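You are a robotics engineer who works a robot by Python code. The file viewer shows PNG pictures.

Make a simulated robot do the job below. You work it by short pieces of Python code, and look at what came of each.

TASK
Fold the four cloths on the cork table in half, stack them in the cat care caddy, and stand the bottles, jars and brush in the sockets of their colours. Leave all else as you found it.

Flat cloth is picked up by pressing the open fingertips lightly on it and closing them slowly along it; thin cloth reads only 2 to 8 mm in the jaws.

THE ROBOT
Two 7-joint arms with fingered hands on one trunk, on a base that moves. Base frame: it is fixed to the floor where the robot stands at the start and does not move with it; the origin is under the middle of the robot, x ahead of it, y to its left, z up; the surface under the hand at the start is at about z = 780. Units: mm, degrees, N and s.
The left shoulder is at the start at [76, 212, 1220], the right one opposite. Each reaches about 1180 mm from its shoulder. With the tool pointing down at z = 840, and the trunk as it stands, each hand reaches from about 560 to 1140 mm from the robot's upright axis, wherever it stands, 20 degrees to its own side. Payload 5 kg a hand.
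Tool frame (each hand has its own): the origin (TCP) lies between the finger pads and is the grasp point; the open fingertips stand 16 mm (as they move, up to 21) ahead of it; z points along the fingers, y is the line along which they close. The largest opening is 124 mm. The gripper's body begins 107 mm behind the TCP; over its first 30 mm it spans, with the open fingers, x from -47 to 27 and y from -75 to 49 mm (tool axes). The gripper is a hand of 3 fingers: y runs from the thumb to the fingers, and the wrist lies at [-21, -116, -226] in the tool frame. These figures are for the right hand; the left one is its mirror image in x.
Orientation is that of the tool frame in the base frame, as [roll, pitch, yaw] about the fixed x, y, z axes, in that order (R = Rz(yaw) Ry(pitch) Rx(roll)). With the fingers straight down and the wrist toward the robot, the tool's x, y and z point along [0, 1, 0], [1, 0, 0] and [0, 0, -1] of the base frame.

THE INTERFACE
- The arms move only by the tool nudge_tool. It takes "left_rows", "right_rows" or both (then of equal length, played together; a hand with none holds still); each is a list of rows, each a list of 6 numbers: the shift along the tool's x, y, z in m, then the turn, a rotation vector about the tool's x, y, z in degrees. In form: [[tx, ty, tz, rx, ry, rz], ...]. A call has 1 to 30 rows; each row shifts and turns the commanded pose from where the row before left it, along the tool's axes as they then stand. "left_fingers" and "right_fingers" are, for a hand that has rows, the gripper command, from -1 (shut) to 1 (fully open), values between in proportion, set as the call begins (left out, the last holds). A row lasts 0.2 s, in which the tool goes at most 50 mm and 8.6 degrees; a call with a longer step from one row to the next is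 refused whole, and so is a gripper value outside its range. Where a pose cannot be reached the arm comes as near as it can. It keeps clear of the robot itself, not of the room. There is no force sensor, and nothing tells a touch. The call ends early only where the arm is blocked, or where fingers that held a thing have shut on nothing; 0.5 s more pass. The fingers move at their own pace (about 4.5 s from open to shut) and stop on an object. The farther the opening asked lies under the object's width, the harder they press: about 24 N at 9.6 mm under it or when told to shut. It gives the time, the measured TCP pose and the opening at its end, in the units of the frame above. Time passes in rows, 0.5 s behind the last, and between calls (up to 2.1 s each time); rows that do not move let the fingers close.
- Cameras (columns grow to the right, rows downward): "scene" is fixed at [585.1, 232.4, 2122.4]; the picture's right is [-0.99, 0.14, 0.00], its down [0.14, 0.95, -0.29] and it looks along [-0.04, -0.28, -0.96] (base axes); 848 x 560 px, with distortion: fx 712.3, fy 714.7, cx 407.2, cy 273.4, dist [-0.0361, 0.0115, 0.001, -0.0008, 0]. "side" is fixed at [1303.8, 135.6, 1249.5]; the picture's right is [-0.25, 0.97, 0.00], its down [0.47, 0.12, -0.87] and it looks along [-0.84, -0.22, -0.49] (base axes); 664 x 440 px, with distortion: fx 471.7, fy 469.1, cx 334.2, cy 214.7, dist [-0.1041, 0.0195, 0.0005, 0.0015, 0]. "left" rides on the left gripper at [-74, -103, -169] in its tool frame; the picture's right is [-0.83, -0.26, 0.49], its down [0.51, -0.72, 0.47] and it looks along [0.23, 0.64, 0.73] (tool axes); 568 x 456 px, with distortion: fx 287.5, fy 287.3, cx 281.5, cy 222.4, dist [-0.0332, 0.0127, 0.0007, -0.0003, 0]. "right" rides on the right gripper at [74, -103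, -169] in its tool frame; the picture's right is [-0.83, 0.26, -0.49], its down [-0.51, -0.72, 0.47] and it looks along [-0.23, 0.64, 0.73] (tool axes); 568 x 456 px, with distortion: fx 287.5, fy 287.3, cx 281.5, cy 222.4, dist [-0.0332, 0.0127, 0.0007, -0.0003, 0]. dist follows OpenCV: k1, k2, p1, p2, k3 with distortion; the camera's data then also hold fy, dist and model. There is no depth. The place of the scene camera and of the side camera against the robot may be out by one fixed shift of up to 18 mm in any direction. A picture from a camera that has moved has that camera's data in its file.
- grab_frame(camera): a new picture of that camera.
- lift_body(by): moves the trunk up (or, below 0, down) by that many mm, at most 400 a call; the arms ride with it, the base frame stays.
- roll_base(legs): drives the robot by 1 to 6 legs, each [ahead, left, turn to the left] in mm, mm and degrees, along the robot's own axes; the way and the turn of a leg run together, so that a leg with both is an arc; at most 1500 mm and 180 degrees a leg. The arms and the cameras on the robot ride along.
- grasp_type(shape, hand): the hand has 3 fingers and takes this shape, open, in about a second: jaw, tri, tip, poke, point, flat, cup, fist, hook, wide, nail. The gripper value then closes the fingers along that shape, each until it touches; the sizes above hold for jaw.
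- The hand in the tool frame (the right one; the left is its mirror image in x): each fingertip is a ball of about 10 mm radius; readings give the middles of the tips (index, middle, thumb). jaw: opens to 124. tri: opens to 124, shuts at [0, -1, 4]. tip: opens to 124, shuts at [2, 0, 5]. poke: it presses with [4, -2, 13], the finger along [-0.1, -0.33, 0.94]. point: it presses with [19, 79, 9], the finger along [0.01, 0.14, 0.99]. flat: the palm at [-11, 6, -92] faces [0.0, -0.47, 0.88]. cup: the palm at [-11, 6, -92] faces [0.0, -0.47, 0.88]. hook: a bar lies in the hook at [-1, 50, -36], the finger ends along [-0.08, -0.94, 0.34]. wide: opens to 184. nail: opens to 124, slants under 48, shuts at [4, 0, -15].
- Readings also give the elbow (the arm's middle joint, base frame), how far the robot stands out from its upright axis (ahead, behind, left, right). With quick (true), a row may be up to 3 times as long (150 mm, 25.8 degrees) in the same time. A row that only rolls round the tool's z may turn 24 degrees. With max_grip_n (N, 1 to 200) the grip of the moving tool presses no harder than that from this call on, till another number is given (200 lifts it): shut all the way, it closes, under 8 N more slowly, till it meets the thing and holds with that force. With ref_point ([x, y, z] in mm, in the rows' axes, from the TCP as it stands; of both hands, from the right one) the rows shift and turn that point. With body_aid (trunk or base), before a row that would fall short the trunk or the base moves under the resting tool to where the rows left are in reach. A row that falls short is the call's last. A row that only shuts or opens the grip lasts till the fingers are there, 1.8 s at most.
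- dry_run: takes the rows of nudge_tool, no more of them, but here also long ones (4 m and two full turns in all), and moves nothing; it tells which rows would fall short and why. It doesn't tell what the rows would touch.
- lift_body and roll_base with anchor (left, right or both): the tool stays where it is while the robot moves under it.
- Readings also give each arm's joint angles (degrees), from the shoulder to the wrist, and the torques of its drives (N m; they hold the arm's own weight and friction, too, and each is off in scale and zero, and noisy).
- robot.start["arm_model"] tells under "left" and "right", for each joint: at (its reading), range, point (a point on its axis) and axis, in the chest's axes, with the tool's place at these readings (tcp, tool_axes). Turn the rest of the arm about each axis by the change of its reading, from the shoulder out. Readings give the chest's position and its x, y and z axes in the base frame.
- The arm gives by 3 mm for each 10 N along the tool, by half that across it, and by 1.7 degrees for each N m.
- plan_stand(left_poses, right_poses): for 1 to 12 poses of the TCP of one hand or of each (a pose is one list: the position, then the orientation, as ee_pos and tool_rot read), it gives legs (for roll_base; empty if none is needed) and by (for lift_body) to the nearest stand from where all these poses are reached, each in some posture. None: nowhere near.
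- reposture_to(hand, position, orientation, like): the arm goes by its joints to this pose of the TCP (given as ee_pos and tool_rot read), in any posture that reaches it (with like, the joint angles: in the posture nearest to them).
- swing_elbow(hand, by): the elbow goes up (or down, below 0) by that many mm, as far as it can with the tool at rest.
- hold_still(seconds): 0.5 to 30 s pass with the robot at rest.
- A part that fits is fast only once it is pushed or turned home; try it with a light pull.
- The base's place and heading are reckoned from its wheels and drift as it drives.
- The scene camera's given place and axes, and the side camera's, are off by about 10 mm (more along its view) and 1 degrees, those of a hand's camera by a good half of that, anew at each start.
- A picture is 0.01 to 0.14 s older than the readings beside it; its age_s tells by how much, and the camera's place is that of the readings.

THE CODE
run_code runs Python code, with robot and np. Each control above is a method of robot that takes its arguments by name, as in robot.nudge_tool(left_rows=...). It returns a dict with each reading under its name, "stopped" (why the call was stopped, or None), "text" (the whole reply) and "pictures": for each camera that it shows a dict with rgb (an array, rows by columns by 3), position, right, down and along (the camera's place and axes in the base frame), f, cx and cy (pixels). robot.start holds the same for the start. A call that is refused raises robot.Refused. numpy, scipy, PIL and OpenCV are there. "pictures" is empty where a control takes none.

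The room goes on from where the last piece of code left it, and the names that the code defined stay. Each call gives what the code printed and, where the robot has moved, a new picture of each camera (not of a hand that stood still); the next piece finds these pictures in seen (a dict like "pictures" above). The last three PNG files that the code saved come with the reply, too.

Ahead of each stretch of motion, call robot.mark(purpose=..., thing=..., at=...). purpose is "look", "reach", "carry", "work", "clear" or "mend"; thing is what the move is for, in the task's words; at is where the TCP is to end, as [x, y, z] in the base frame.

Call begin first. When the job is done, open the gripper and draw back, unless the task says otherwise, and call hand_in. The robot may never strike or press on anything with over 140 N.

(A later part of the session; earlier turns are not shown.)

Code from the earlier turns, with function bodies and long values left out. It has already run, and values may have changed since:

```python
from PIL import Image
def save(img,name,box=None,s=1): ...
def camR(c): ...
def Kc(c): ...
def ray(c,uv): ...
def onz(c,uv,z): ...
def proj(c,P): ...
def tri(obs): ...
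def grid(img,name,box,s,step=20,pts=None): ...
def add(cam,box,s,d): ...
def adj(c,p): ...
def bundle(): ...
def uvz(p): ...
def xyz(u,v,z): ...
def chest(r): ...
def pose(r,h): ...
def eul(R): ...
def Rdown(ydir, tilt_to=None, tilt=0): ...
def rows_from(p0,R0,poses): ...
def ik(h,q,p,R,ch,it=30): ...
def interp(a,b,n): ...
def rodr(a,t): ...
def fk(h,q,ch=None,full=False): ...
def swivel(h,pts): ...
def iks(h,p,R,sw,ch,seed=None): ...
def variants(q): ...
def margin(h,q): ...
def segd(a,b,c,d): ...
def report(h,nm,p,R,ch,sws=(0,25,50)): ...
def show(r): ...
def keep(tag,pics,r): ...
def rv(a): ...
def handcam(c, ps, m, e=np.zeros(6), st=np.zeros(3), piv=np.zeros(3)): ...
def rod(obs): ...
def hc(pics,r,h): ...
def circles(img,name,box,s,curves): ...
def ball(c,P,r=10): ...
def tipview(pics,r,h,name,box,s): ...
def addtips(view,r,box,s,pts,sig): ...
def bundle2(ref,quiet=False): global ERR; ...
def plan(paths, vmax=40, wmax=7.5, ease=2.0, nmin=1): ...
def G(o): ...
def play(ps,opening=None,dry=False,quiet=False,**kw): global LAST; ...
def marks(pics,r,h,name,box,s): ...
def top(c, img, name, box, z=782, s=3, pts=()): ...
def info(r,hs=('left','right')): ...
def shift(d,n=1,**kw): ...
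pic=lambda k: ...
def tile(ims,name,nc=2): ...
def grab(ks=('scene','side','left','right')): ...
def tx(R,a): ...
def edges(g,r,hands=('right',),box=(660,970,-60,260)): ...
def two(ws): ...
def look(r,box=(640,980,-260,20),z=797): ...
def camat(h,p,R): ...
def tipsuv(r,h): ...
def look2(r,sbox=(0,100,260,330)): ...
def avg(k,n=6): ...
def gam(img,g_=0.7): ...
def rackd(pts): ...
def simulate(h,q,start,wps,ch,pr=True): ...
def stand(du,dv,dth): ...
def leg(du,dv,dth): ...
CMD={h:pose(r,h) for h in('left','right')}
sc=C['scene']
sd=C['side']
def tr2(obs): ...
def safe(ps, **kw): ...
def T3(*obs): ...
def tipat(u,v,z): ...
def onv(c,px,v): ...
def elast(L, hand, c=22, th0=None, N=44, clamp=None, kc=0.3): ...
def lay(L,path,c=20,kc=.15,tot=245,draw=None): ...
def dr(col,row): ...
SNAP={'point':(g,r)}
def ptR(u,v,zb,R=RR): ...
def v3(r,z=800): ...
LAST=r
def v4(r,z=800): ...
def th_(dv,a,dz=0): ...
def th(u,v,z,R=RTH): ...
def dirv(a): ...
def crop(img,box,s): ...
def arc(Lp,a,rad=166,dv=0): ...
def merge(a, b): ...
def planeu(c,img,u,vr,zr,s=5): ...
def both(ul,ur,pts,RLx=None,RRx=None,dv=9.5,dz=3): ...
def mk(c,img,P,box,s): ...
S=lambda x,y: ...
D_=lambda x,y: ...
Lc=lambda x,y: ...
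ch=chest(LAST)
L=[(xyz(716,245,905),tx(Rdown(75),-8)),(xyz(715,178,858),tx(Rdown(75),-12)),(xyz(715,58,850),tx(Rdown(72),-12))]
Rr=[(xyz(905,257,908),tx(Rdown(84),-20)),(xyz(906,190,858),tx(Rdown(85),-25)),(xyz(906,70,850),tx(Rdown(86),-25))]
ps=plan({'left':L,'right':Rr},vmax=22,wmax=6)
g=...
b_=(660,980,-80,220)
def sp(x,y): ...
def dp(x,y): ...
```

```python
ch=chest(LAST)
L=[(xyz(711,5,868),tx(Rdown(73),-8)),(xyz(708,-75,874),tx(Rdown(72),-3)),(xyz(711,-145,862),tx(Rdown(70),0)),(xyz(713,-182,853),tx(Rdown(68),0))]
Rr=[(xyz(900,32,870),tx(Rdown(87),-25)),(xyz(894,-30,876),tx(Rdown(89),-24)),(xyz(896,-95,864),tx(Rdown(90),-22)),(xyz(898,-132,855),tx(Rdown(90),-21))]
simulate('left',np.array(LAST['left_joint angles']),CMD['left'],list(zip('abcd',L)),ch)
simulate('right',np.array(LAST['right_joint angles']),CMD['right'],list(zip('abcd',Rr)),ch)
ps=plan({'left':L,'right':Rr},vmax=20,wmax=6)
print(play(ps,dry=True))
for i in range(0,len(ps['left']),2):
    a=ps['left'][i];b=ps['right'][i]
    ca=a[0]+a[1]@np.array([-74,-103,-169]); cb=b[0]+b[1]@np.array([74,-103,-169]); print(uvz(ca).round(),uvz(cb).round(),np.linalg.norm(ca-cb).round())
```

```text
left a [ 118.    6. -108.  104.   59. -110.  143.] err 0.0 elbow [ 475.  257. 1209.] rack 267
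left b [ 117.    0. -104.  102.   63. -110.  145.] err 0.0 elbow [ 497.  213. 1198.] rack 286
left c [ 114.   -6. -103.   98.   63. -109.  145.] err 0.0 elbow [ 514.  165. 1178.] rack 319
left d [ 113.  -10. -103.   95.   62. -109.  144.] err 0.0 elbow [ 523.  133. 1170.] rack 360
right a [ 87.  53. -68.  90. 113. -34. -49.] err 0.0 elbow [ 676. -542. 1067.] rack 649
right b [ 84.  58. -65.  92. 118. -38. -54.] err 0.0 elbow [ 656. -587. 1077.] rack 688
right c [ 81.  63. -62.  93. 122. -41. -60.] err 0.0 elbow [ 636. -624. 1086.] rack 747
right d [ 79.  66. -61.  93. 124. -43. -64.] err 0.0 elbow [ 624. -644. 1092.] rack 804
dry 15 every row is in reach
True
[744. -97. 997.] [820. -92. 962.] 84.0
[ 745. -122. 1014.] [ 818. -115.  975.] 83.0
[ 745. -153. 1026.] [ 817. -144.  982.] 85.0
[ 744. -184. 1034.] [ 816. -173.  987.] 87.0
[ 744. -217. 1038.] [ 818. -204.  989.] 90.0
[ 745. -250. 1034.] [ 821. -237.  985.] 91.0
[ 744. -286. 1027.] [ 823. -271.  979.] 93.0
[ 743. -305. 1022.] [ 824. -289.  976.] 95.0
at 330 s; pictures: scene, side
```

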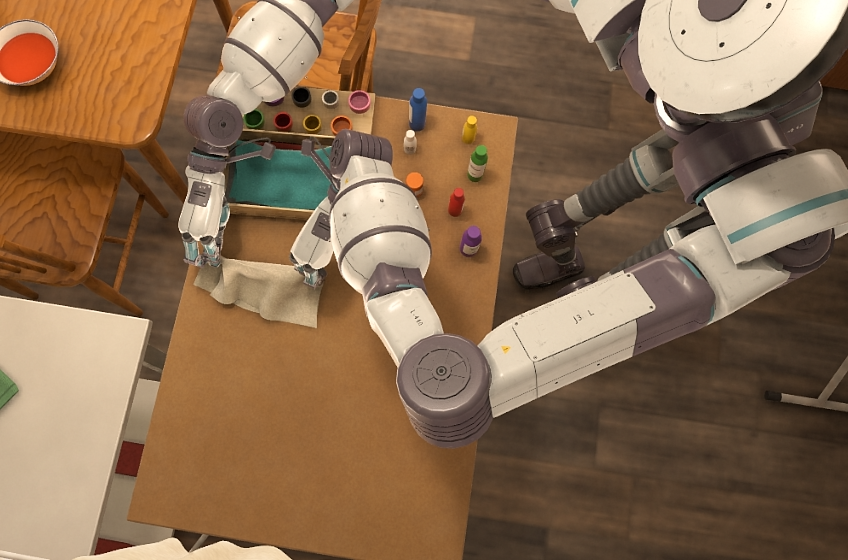

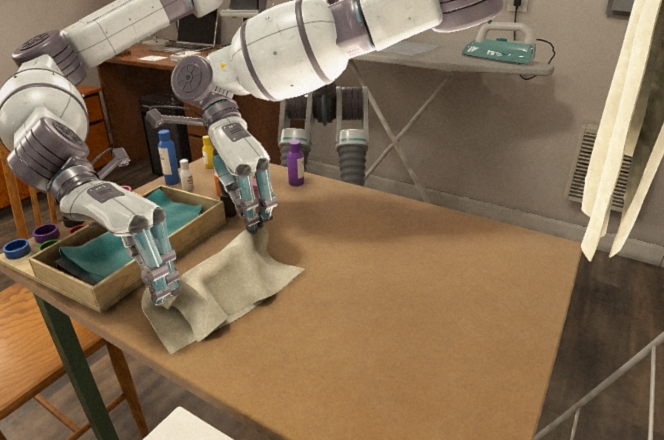

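```python
robot.mark(purpose='carry',thing='cream cloth',at=xyz(713,-182,853).tolist())
r=safe(ps)
g=grab()
def look3(g,r):
    tile([Image.fromarray(gam(g['left']['rgb'])).resize((994,798),Image.LANCZOS),Image.fromarray(g['right']['rgb']).resize((994,798),Image.LANCZOS)],'a.png')
    save(g['side']['rgb'],'b.png',(0,140,260,330),6)
    save(g['scene']['rgb'],'c.png',(180,70,400,250),6)
look3(g,r)
```

```text
t 333.8 stopped None base [30.6, -225.9, 11.5] chest [87.0, -213.5, 1231.5]
  left [ 712.7 -181.8  854.7] dev [-0.3  0.2  1.7] [ 0.1  0.1 -0.2] open 0.0 q [110, -9, -100, 95, 60, -112, 143] elb [ 519.  137. 1149.]
  right [ 899.2 -131.7  856.6] dev [1.2 0.3 1.6] [0.1 0.2 0.1] open 0.0 q [80, 66, -63, 92, 125, -43, -64] elb [ 625. -643. 1096.]
at 334 s; pictures: scene, right, left, side, a.png, b.png, c.png
```

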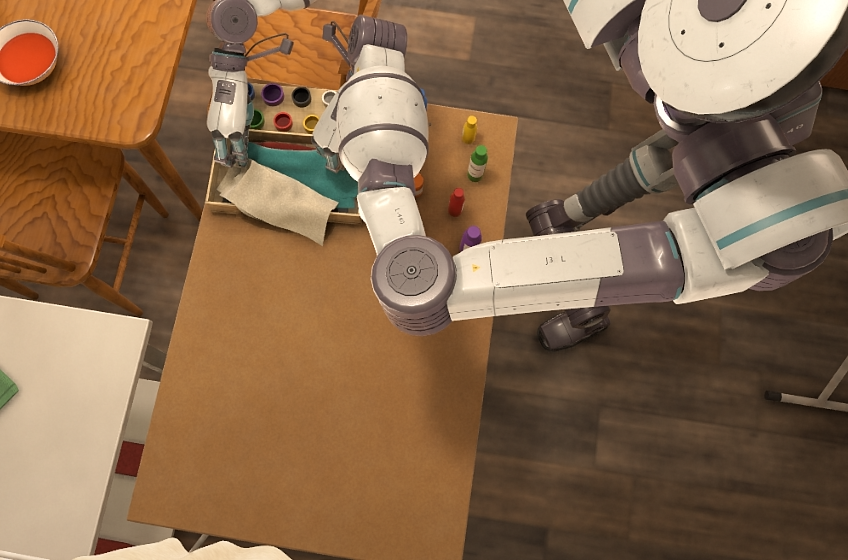

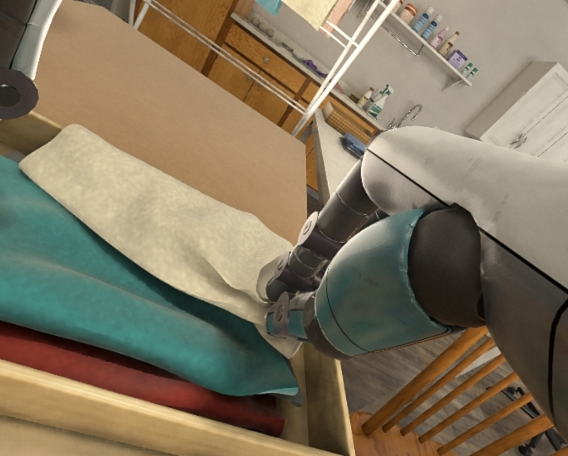

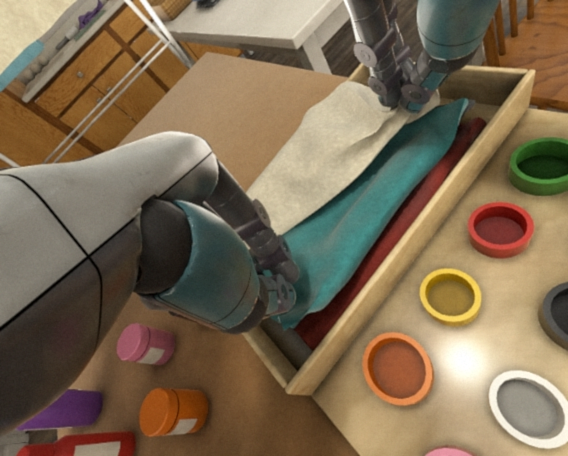

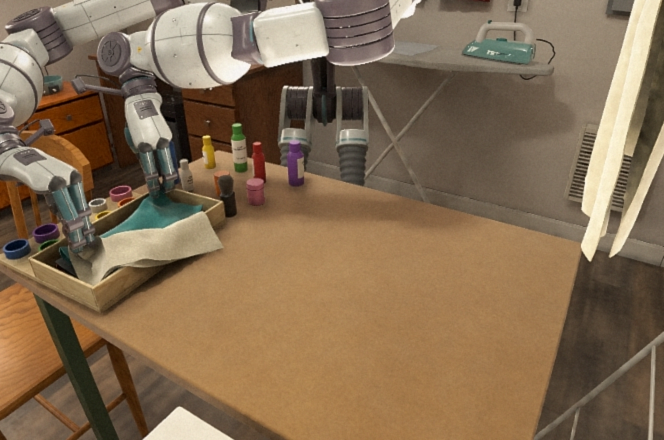

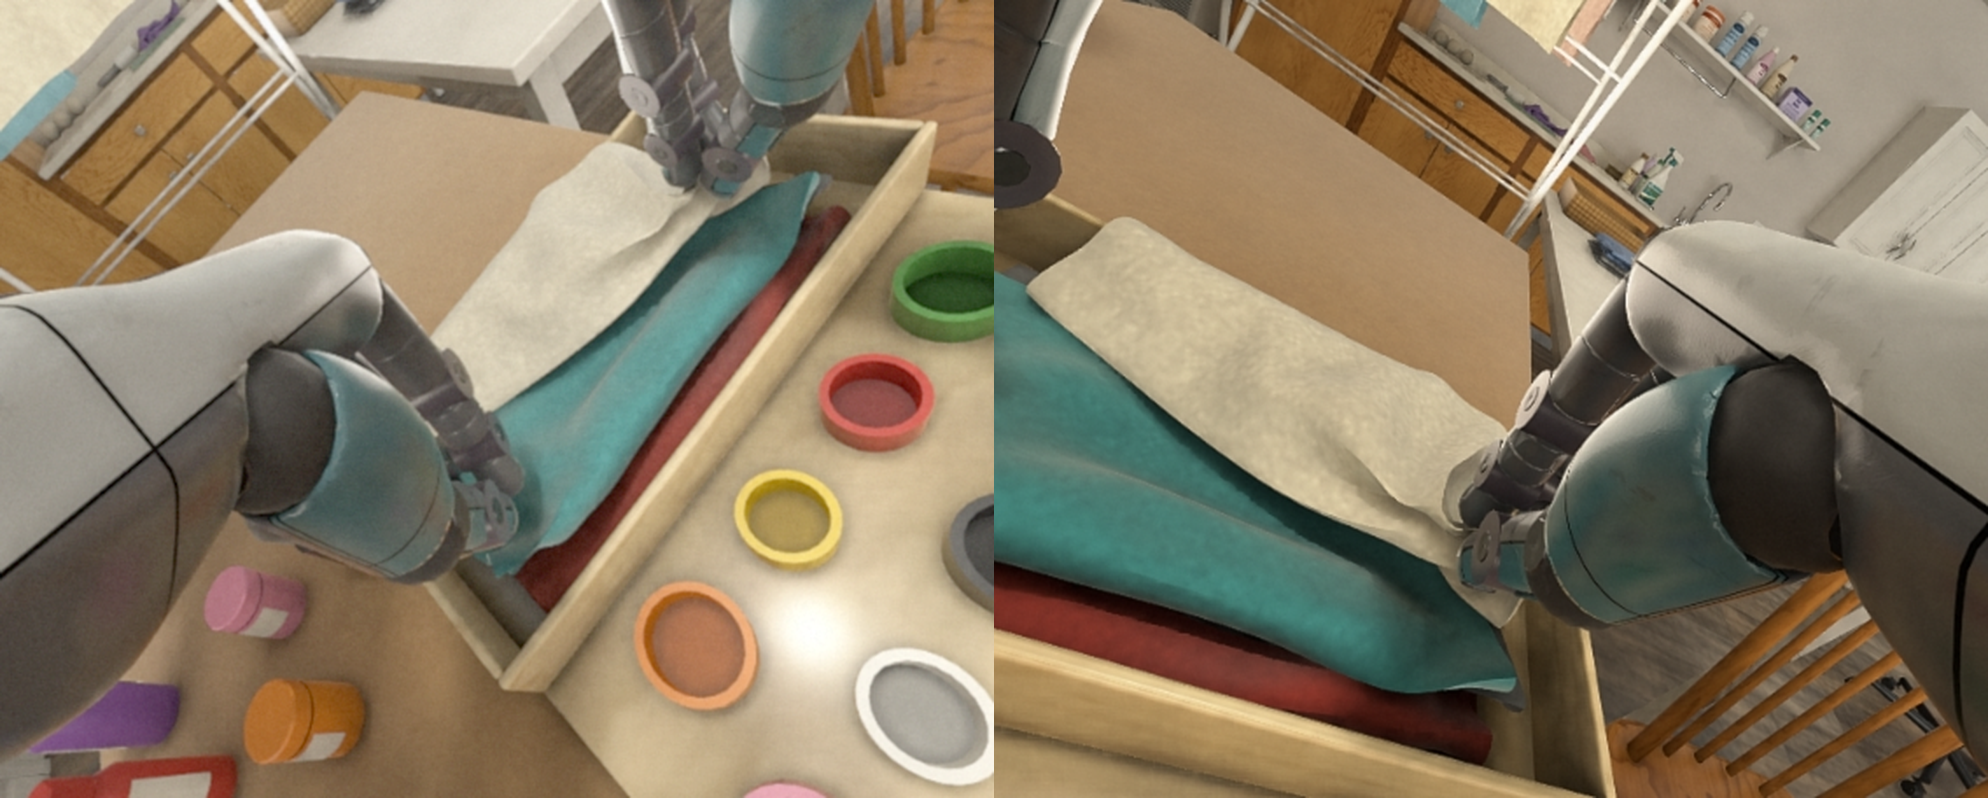

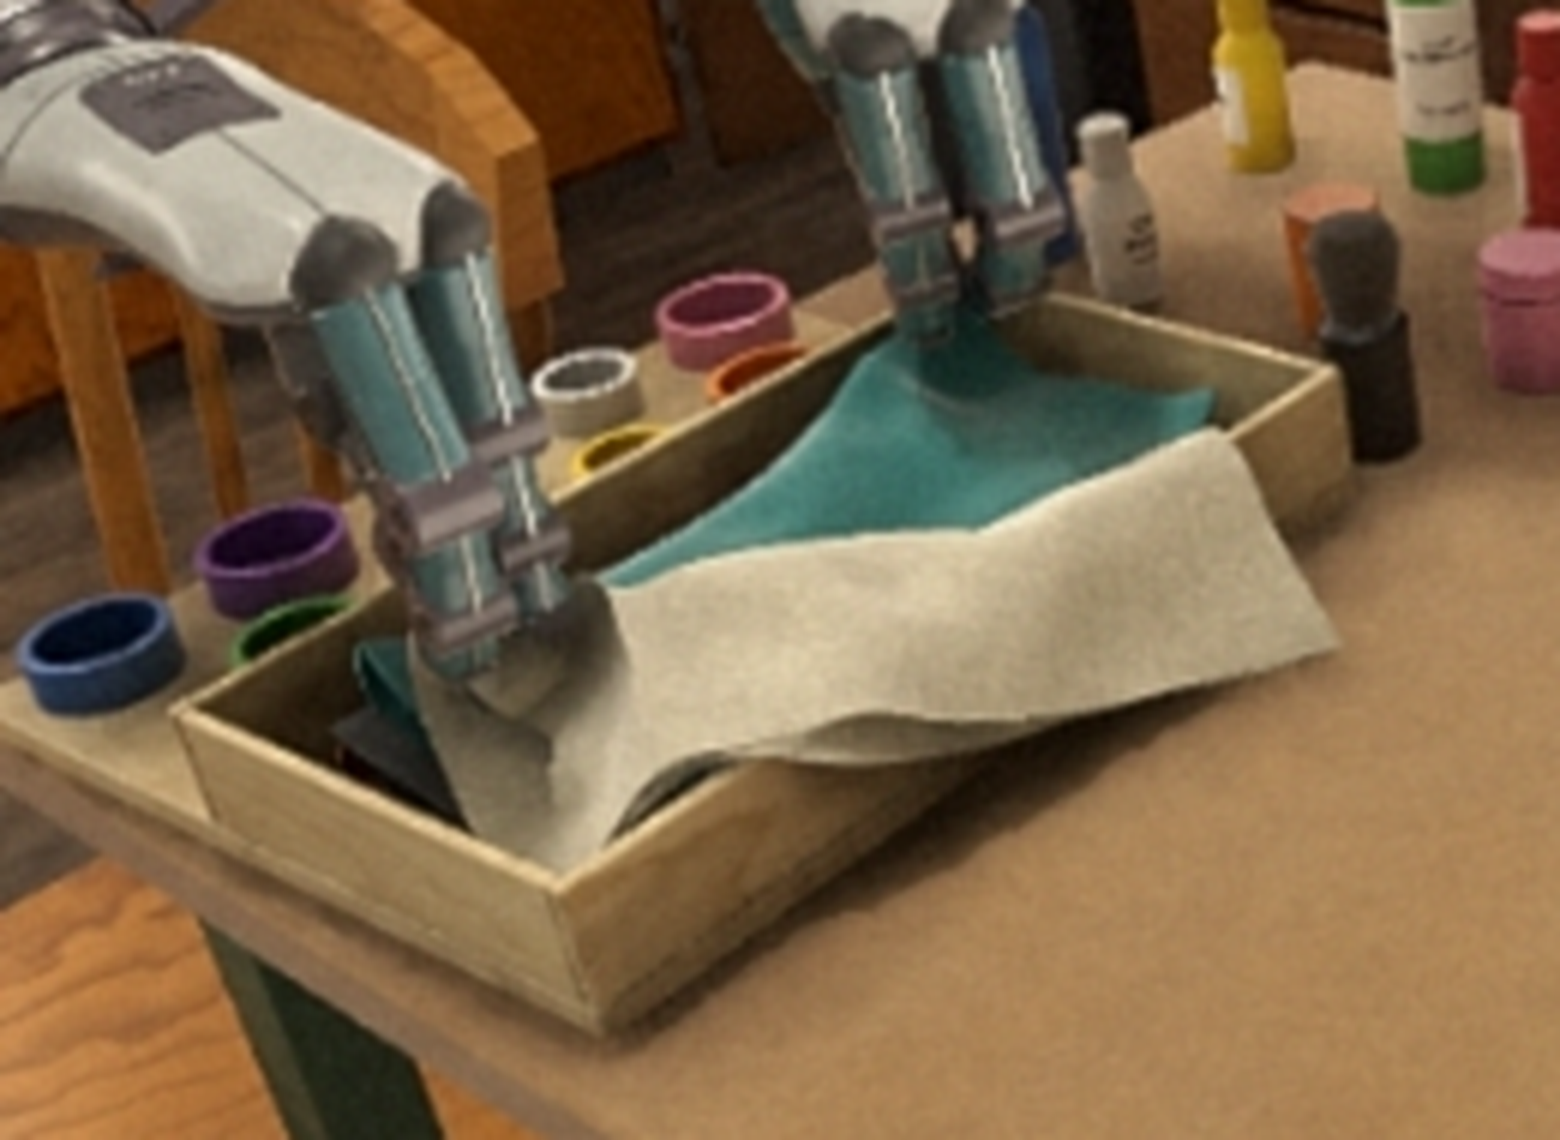

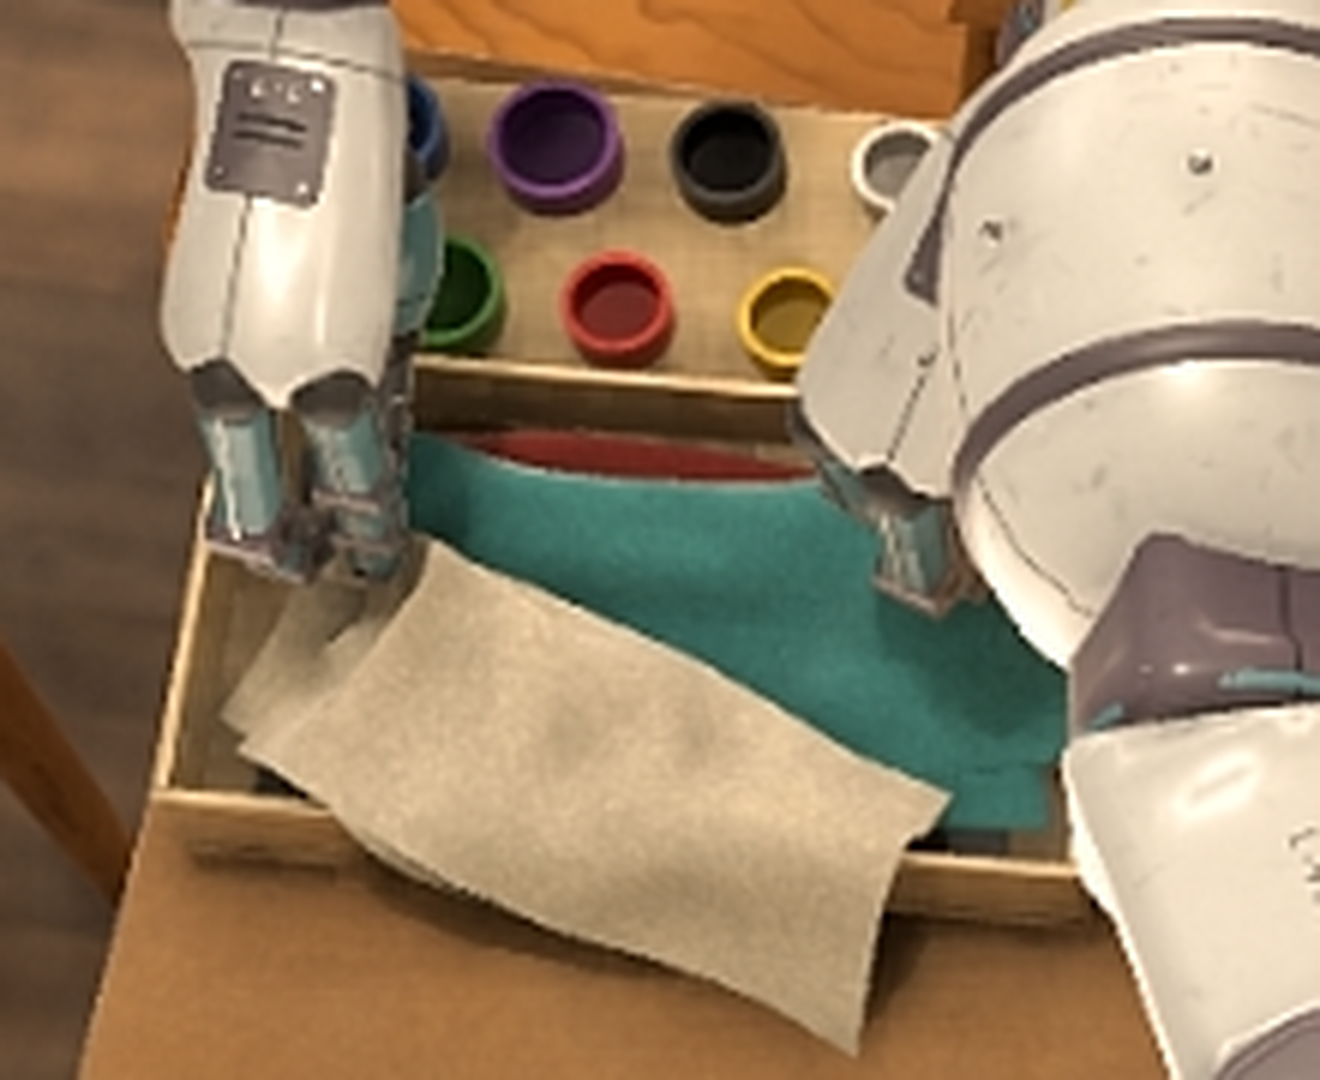

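```python
ga={k:avg(k,5) for k in ('scene','side','left','right')}
cr=hc(ga,r,'right'); cl=hc(ga,r,'left'); SNAP['slip']=(ga,r)
save(ga['right']['rgb'],'a.png',(0,100,330,420),5)
save(gam(ga['left']['rgb']),'b.png',(220,50,500,340),5)
b_=(650,980,-240,60)
tile([top(c,im,None,b_,z=825,s=3) for c,im in((sc,ga['scene']['rgb']),(sd,ga['side']['rgb']),(cr,ga['right']['rgb']),(cl,gam(ga['left']['rgb'])))],'c.png',2)
info(r)
```

```text
left cmd z 853.0 dev [-0.3  0.2  1.7] rot [ 0.1  0.1 -0.2] op 0.0 [[-8.3, 7.4, 4.9], [16.0, 4.5, 4.2], [1.2, -6.6, 2.5]] [23.02, -9.75, 21.62, -0.6, -1.05, -0.89, 0.77]
  right cmd z 855.0 dev [1.2 0.3 1.6] rot [0.1 0.2 0.1] op 0.0 [[7.6, 2.6, 5.6], [-17.0, 0.7, 5.0], [-1.6, -14.6, 6.1]] [27.66, 18.45, 16.62, 6.18, 1.15, 0.48, 0.25]
at 334 s; pictures: a.png, b.png, c.png
```

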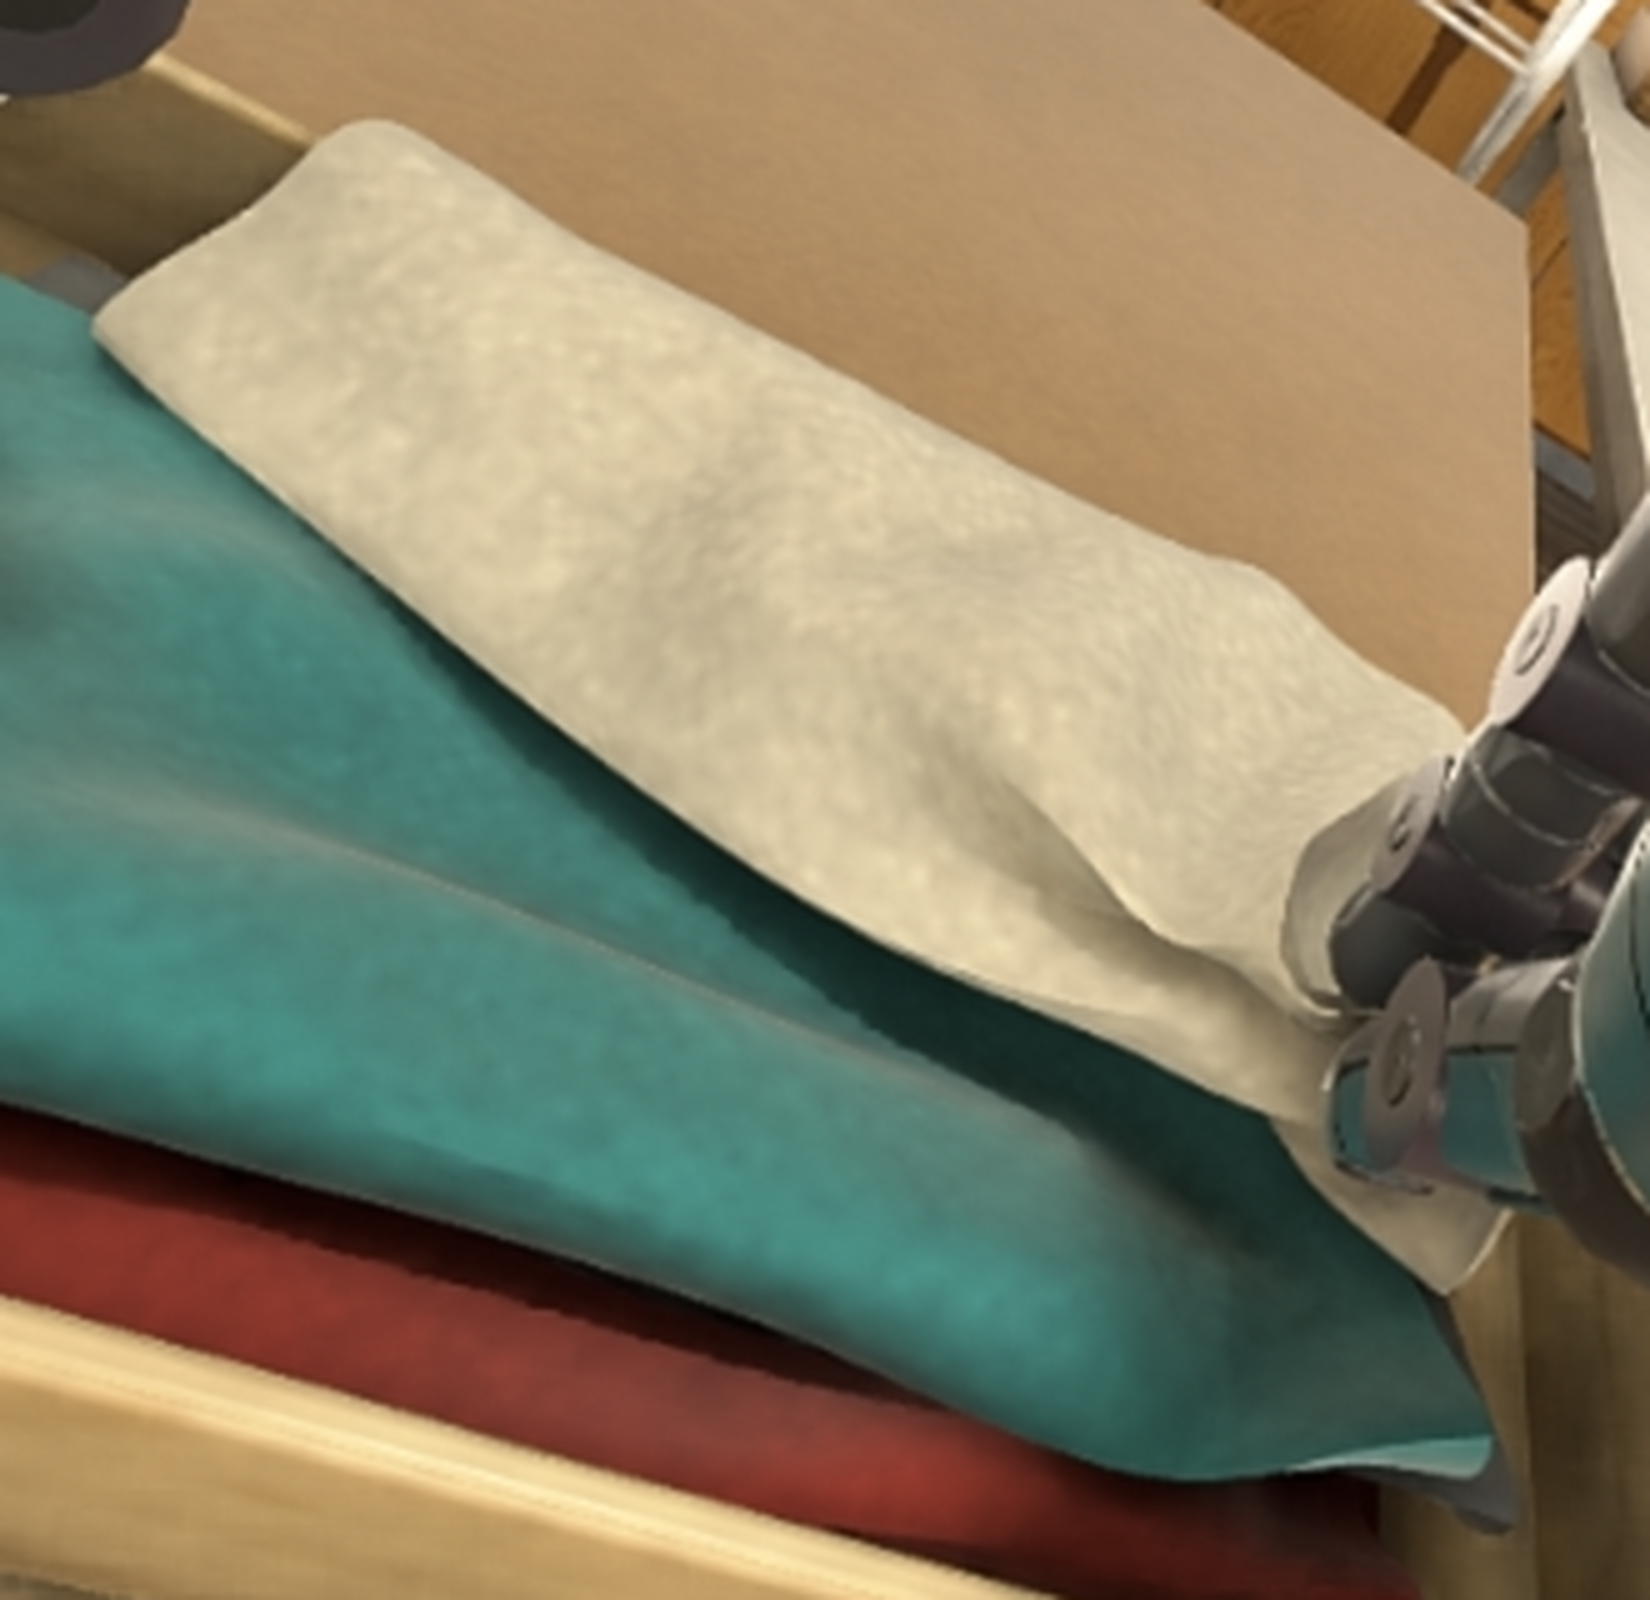

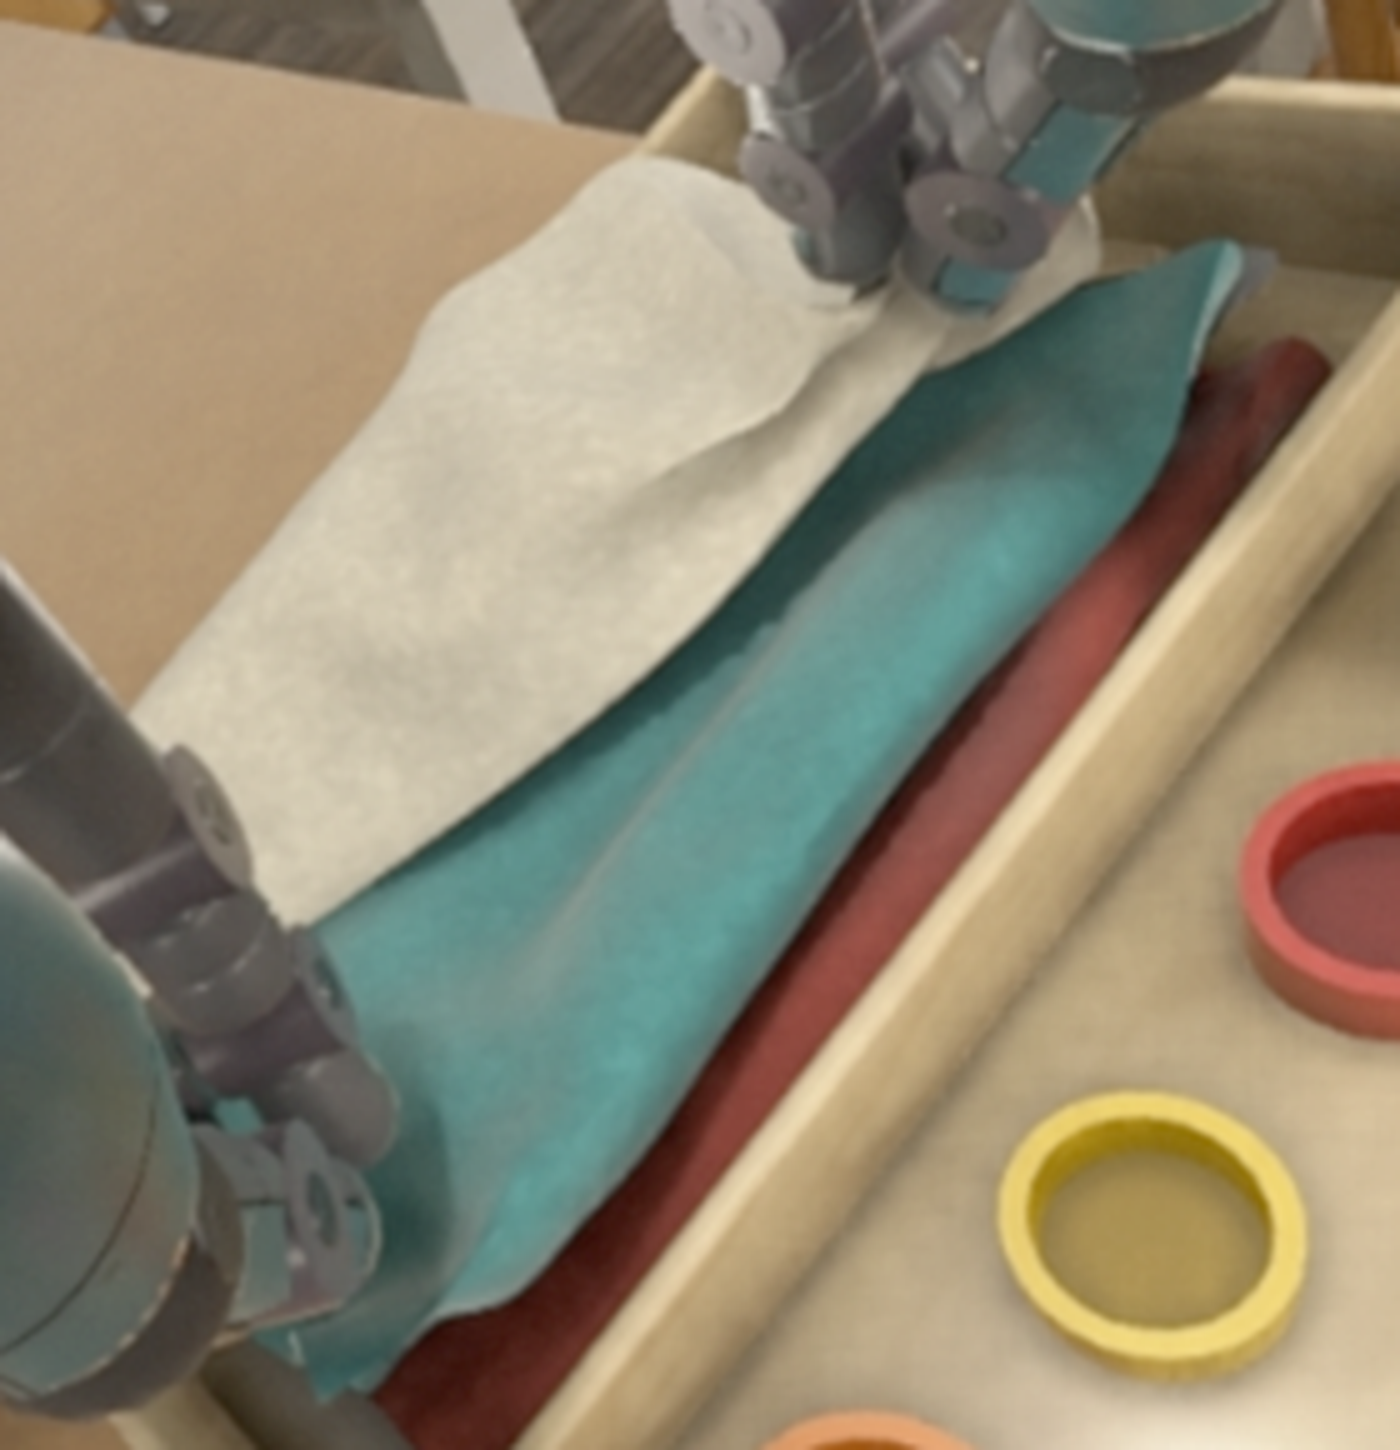

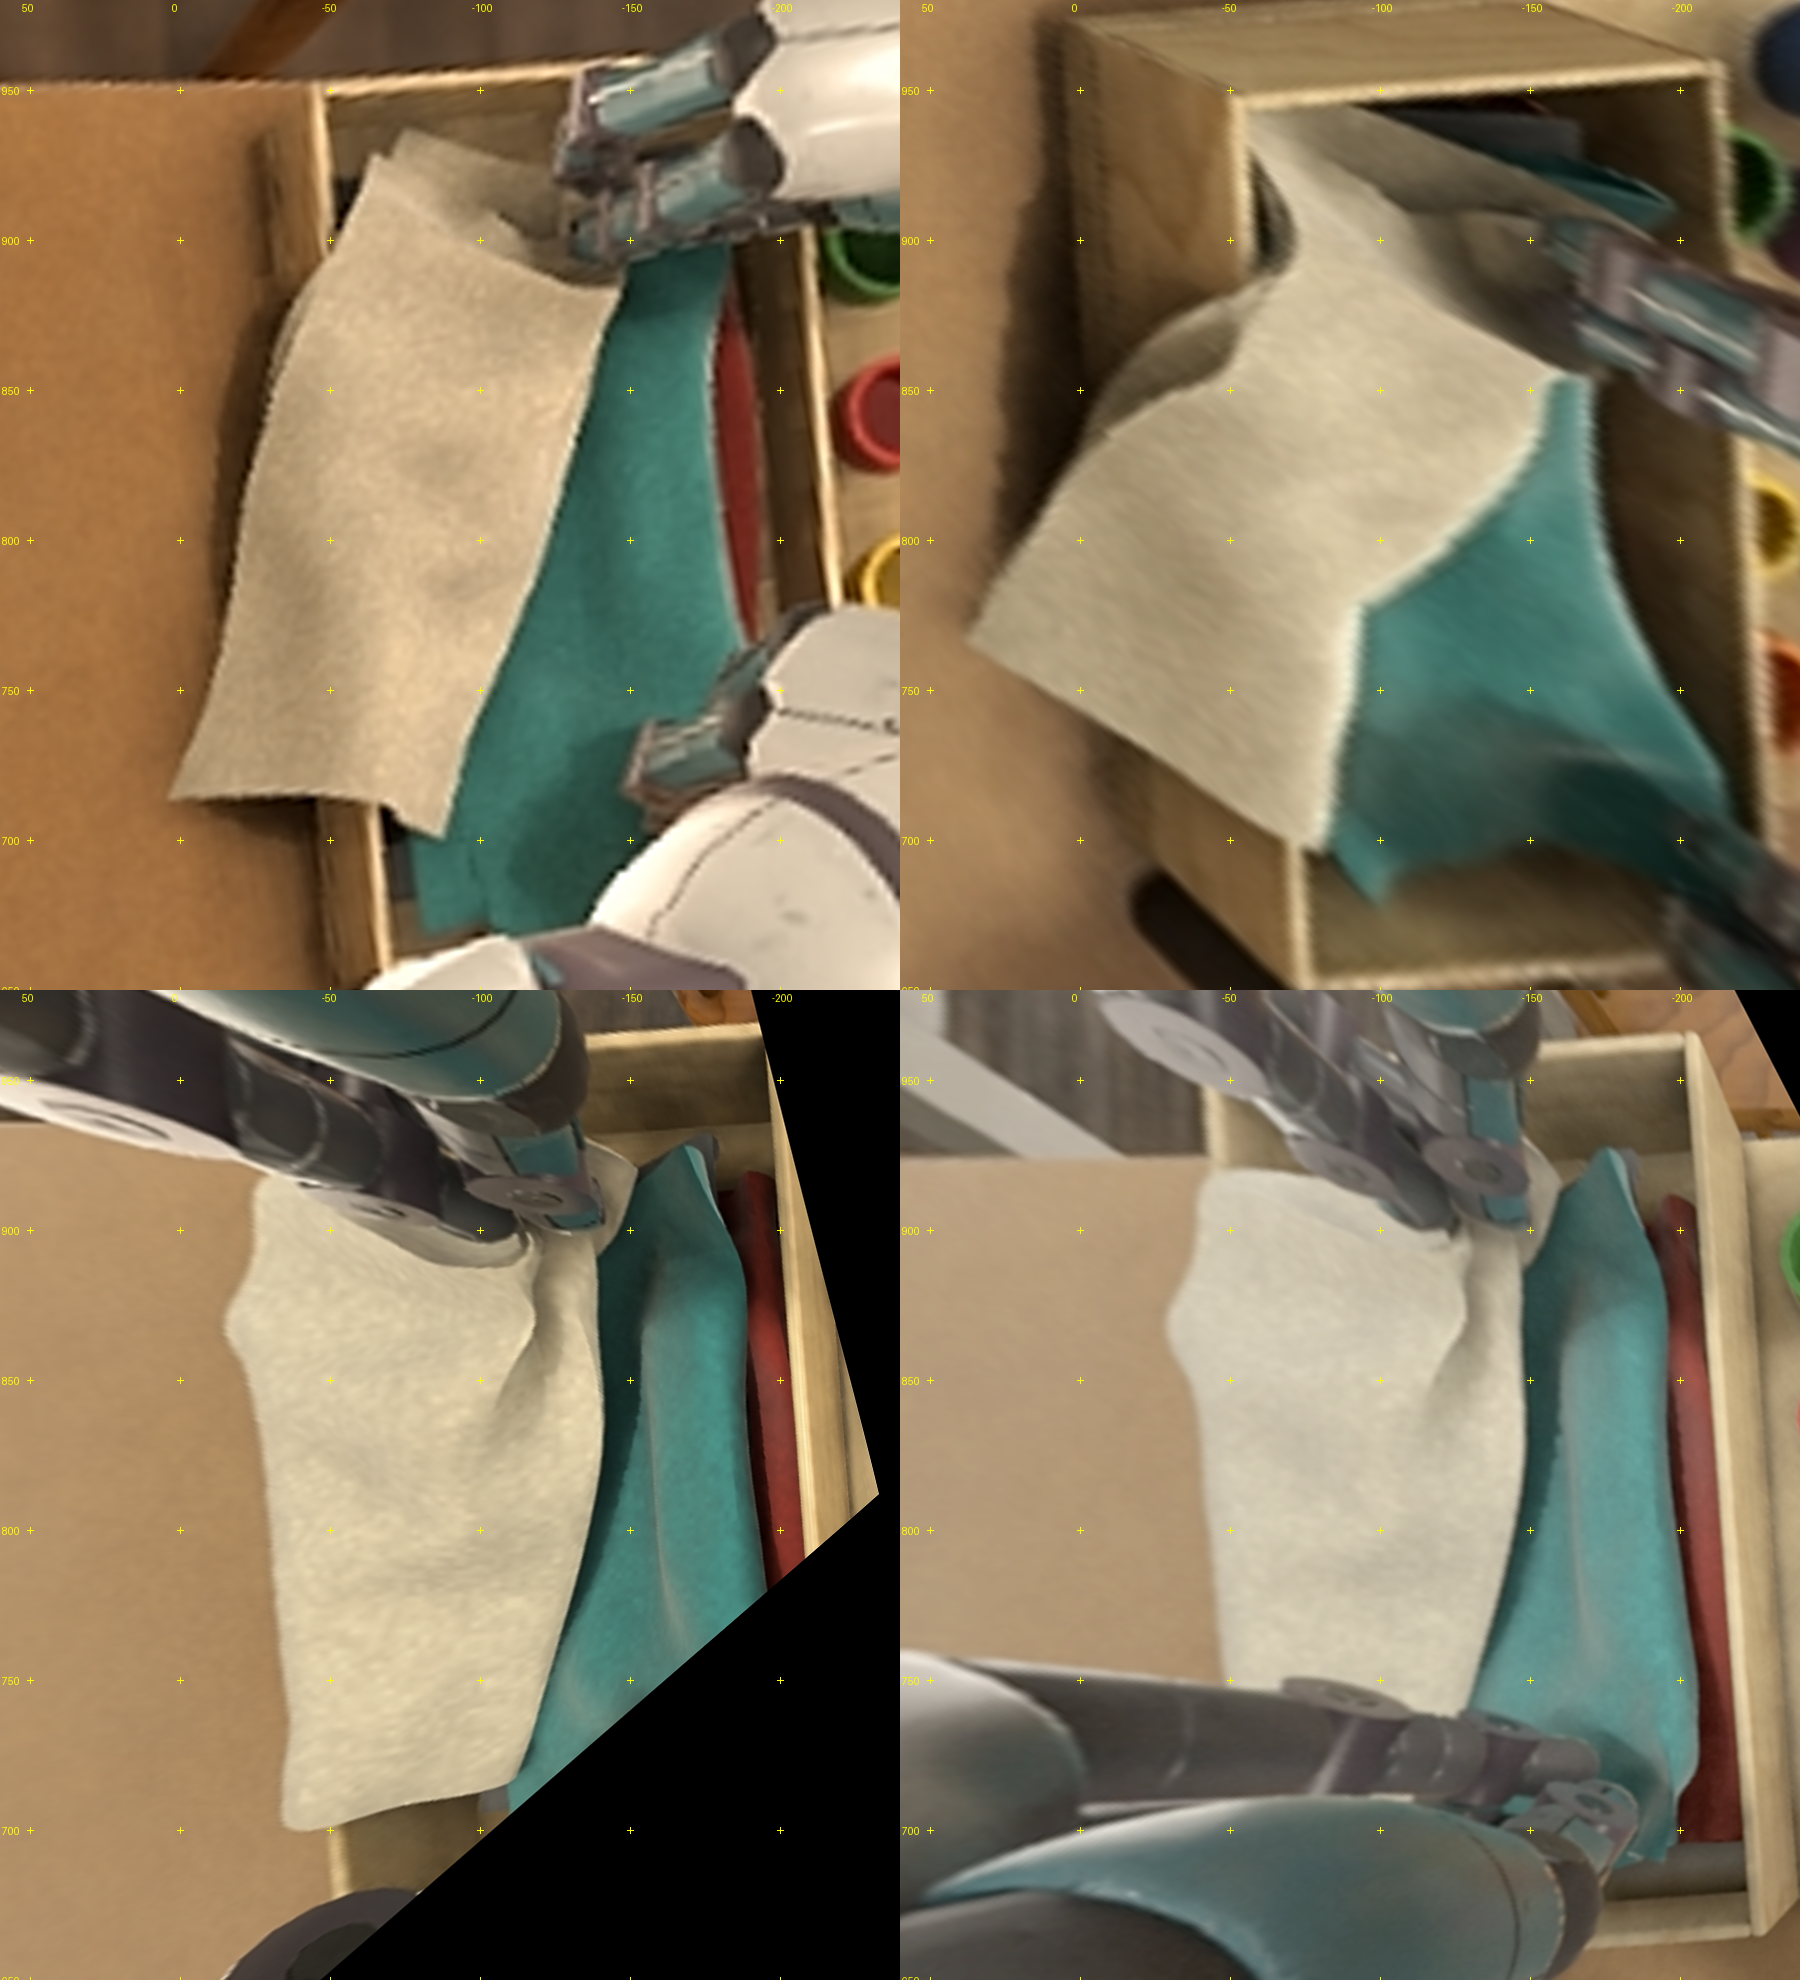

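```python
def rp(x,y): return (0+(x+.5)/5-.5,100+(y+.5)/5-.5)
def sp(x,y): return (180+(x+.5)/6-.5,70+(y+.5)/6-.5)
print('crease corner',T3((sc,sp(950,797)),(cr,rp(93,325))))
def curve3(c1,P1,c2,P2):
    # P1 pixel points in cam 1; P2 polyline in cam 2
    P2=np.array(P2,float); t=np.linspace(0,len(P2)-1,200); Q=np.c_[np.interp(t,np.arange(len(P2)),P2[:,0]),np.interp(t,np.arange(len(P2)),P2[:,1])]
    for p in P1:
        o=[T3((c1,p),(c2,q)) for q in Q]; k=int(np.argmin([sum(a[1]) for a in o])); print(o[k])
curve3(sc,[sp(860,765),sp(780,715),sp(700,660),sp(600,615),sp(500,575)],cr,[rp(93,330),rp(200,432),rp(400,600),rp(600,765),rp(800,900),rp(1000,995),rp(1260,1112)])
ch=chest(LAST)
for yaw in (55,62,70):
  for tl in (25,35):
    print(yaw,tl); simulate('left',np.array(LAST['left_joint angles']),CMD['left'],[('pre',(xyz(745,-160,880),tx(Rdown(yaw),-tl))),('g',(xyz(765,-112,848),tx(Rdown(yaw),-tl)))],ch)
```

```text
crease corner (array([703.7, -92.7, 808.5]), [0.2, 0.2])
(array([ 735.1, -100.5,  804.2]), [0.0, 0.0])
(array([ 763.4, -111.9,  807.9]), [0.1, 0.1])
(array([ 792. , -124.5,  812.9]), [0.0, 0.0])
(array([ 826.4, -133.2,  816.3]), [0.2, 0.2])
(array([ 859.5, -138.6,  823.5]), [0.3, 0.3])
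55 25
left pre [ 121.  -17. -115.   96.   50. -114.  140.] err 0.0 elbow [ 536.   81. 1224.] rack 388
left g [ 117.  -12. -116.   95.   44. -111.  137.] err 0.0 elbow [ 528.  122. 1194.] rack 397
55 35
left pre [ 125.  -23. -123.   94.   53. -115.  146.] err 3.6 elbow [ 539.   30. 1251.] rack 391
left g [ 121.  -19. -125.   93.   47. -113.  144.] err 0.0 elbow [ 537.   68. 1224.] rack 449
62 25
left pre [ 122.  -20. -116.   92.   58. -115.  144.] err 0.0 elbow [ 538.   57. 1235.] rack 389
left g [ 118.  -14. -116.   91.   50. -113.  141.] err 0.0 elbow [ 532.  101. 1198.] rack 417
62 35
left pre [ 125.  -23. -123.   90.   60. -115.  148.] err 30.3 elbow [ 539.   30. 1254.] rack 392
left g [ 122.  -22. -126.   89.   54. -114.  147.] err 26.6 elbow [ 539.   43. 1227.] rack 473
70 25
left pre [ 124.  -23. -118.   87.   66. -115.  149.] err 0.0 elbow [ 539.   31. 1247.] rack 391
left g [ 120.  -18. -119.   86.   59. -114.  146.] err 0.0 elbow [ 537.   71. 1214.] rack 445
70 35
left pre [ 126.  -23. -124.   84.   68. -115.  151.] err 58.9 elbow [ 539.   31. 1255.] rack 394
left g [ 122.  -23. -126.   83.   62. -115.  149.] err 55.4 elbow [ 540.   32. 1226.] rack 484
at 334 s; pictures: none, as the robot has not moved
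```

```python
def camp(h,w): return w[0]+w[1]@np.array([-74 if h=='left' else 74,-103,-169])
L=[(xyz(720,-178,880),tx(Rdown(62),-12)),(xyz(742,-160,885),tx(Rdown(55),-27))]
Rr=[(xyz(896,-120,888),tx(Rdown(92),-23)),(xyz(890,-108,918),tx(Rdown(95),-25))]
ps=plan({'left':L,'right':Rr},vmax=15,wmax=6)
for a,b in zip(ps['left'],ps['right']): print(uvz(camp('left',a)).round(),uvz(camp('right',b)).round(),np.linalg.norm(camp('left',a)-camp('right',b)).round())
print(uvz(camp('left',(xyz(775,-105,850),tx(Rdown(55),-27)))))
if play(ps,dry=True):
    robot.mark(purpose='mend',thing='cream cloth',at=xyz(742,-160,885).tolist())
    r=safe(ps,opening={'left':36})
    g=grab(); look3(g,r); info(r)
```

```text
[ 741. -308. 1023.] [ 824. -288.  978.] 97.0
[ 735. -316. 1027.] [ 825. -287.  986.] 103.0
[ 728. -326. 1028.] [ 827. -285.  996.] 112.0
[ 720. -334. 1022.] [ 828. -283. 1005.] 121.0
[ 714. -340. 1013.] [ 829. -281. 1014.] 129.0
[ 709. -341. 1002.] [ 830. -280. 1021.] 137.0
[ 707. -341.  992.] [ 830. -279. 1026.] 143.0
[ 706. -340.  989.] [ 831. -279. 1028.] 144.0
[ 739.  -285.5  953.8]
dry 8 every row is in reach
t 335.8 stopped None base [30.6, -225.9, 11.5] chest [87.6, -213.5, 1229.6]
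  left [ 742.  -160.   886.6] dev [-0.   0.   1.6] [ 0.1 -0.1  0.2] open 35.0 q [122, -17, -115, 97, 50, -115, 140] elb [ 537.   77. 1228.]
  right [ 891.4 -108.1  920.4] dev [ 1.4 -0.1  2.4] [0.  0.3 0. ] open 0.0 q [83, 65, -60, 93, 129, -48, -65] elb [ 635. -634. 1100.]
  left cmd z 885.0 dev [-0.   0.   1.6] rot [ 0.1 -0.1  0.2] op 35.0 [[-8.5, 27.7, 4.6], [16.0, 27.6, 5.0], [-0.4, -28.4, 4.2]] [21.4, -3.34, 20.01, -4.48, -1.39, -0.93, 0.78]
  right cmd z 918.0 dev [ 1.4 -0.1  2.4] rot [0.  0.3 0. ] op 0.0 [[7.6, 2.6, 5.6], [-17.0, 0.7, 5.0], [-1.6, -14.6, 6.1]] [28.18, 16.65, 16.94, 5.88, 1.41, 0.5, 0.21]
at 336 s; pictures: scene, right, left, side, a.png, b.png, c.png
```

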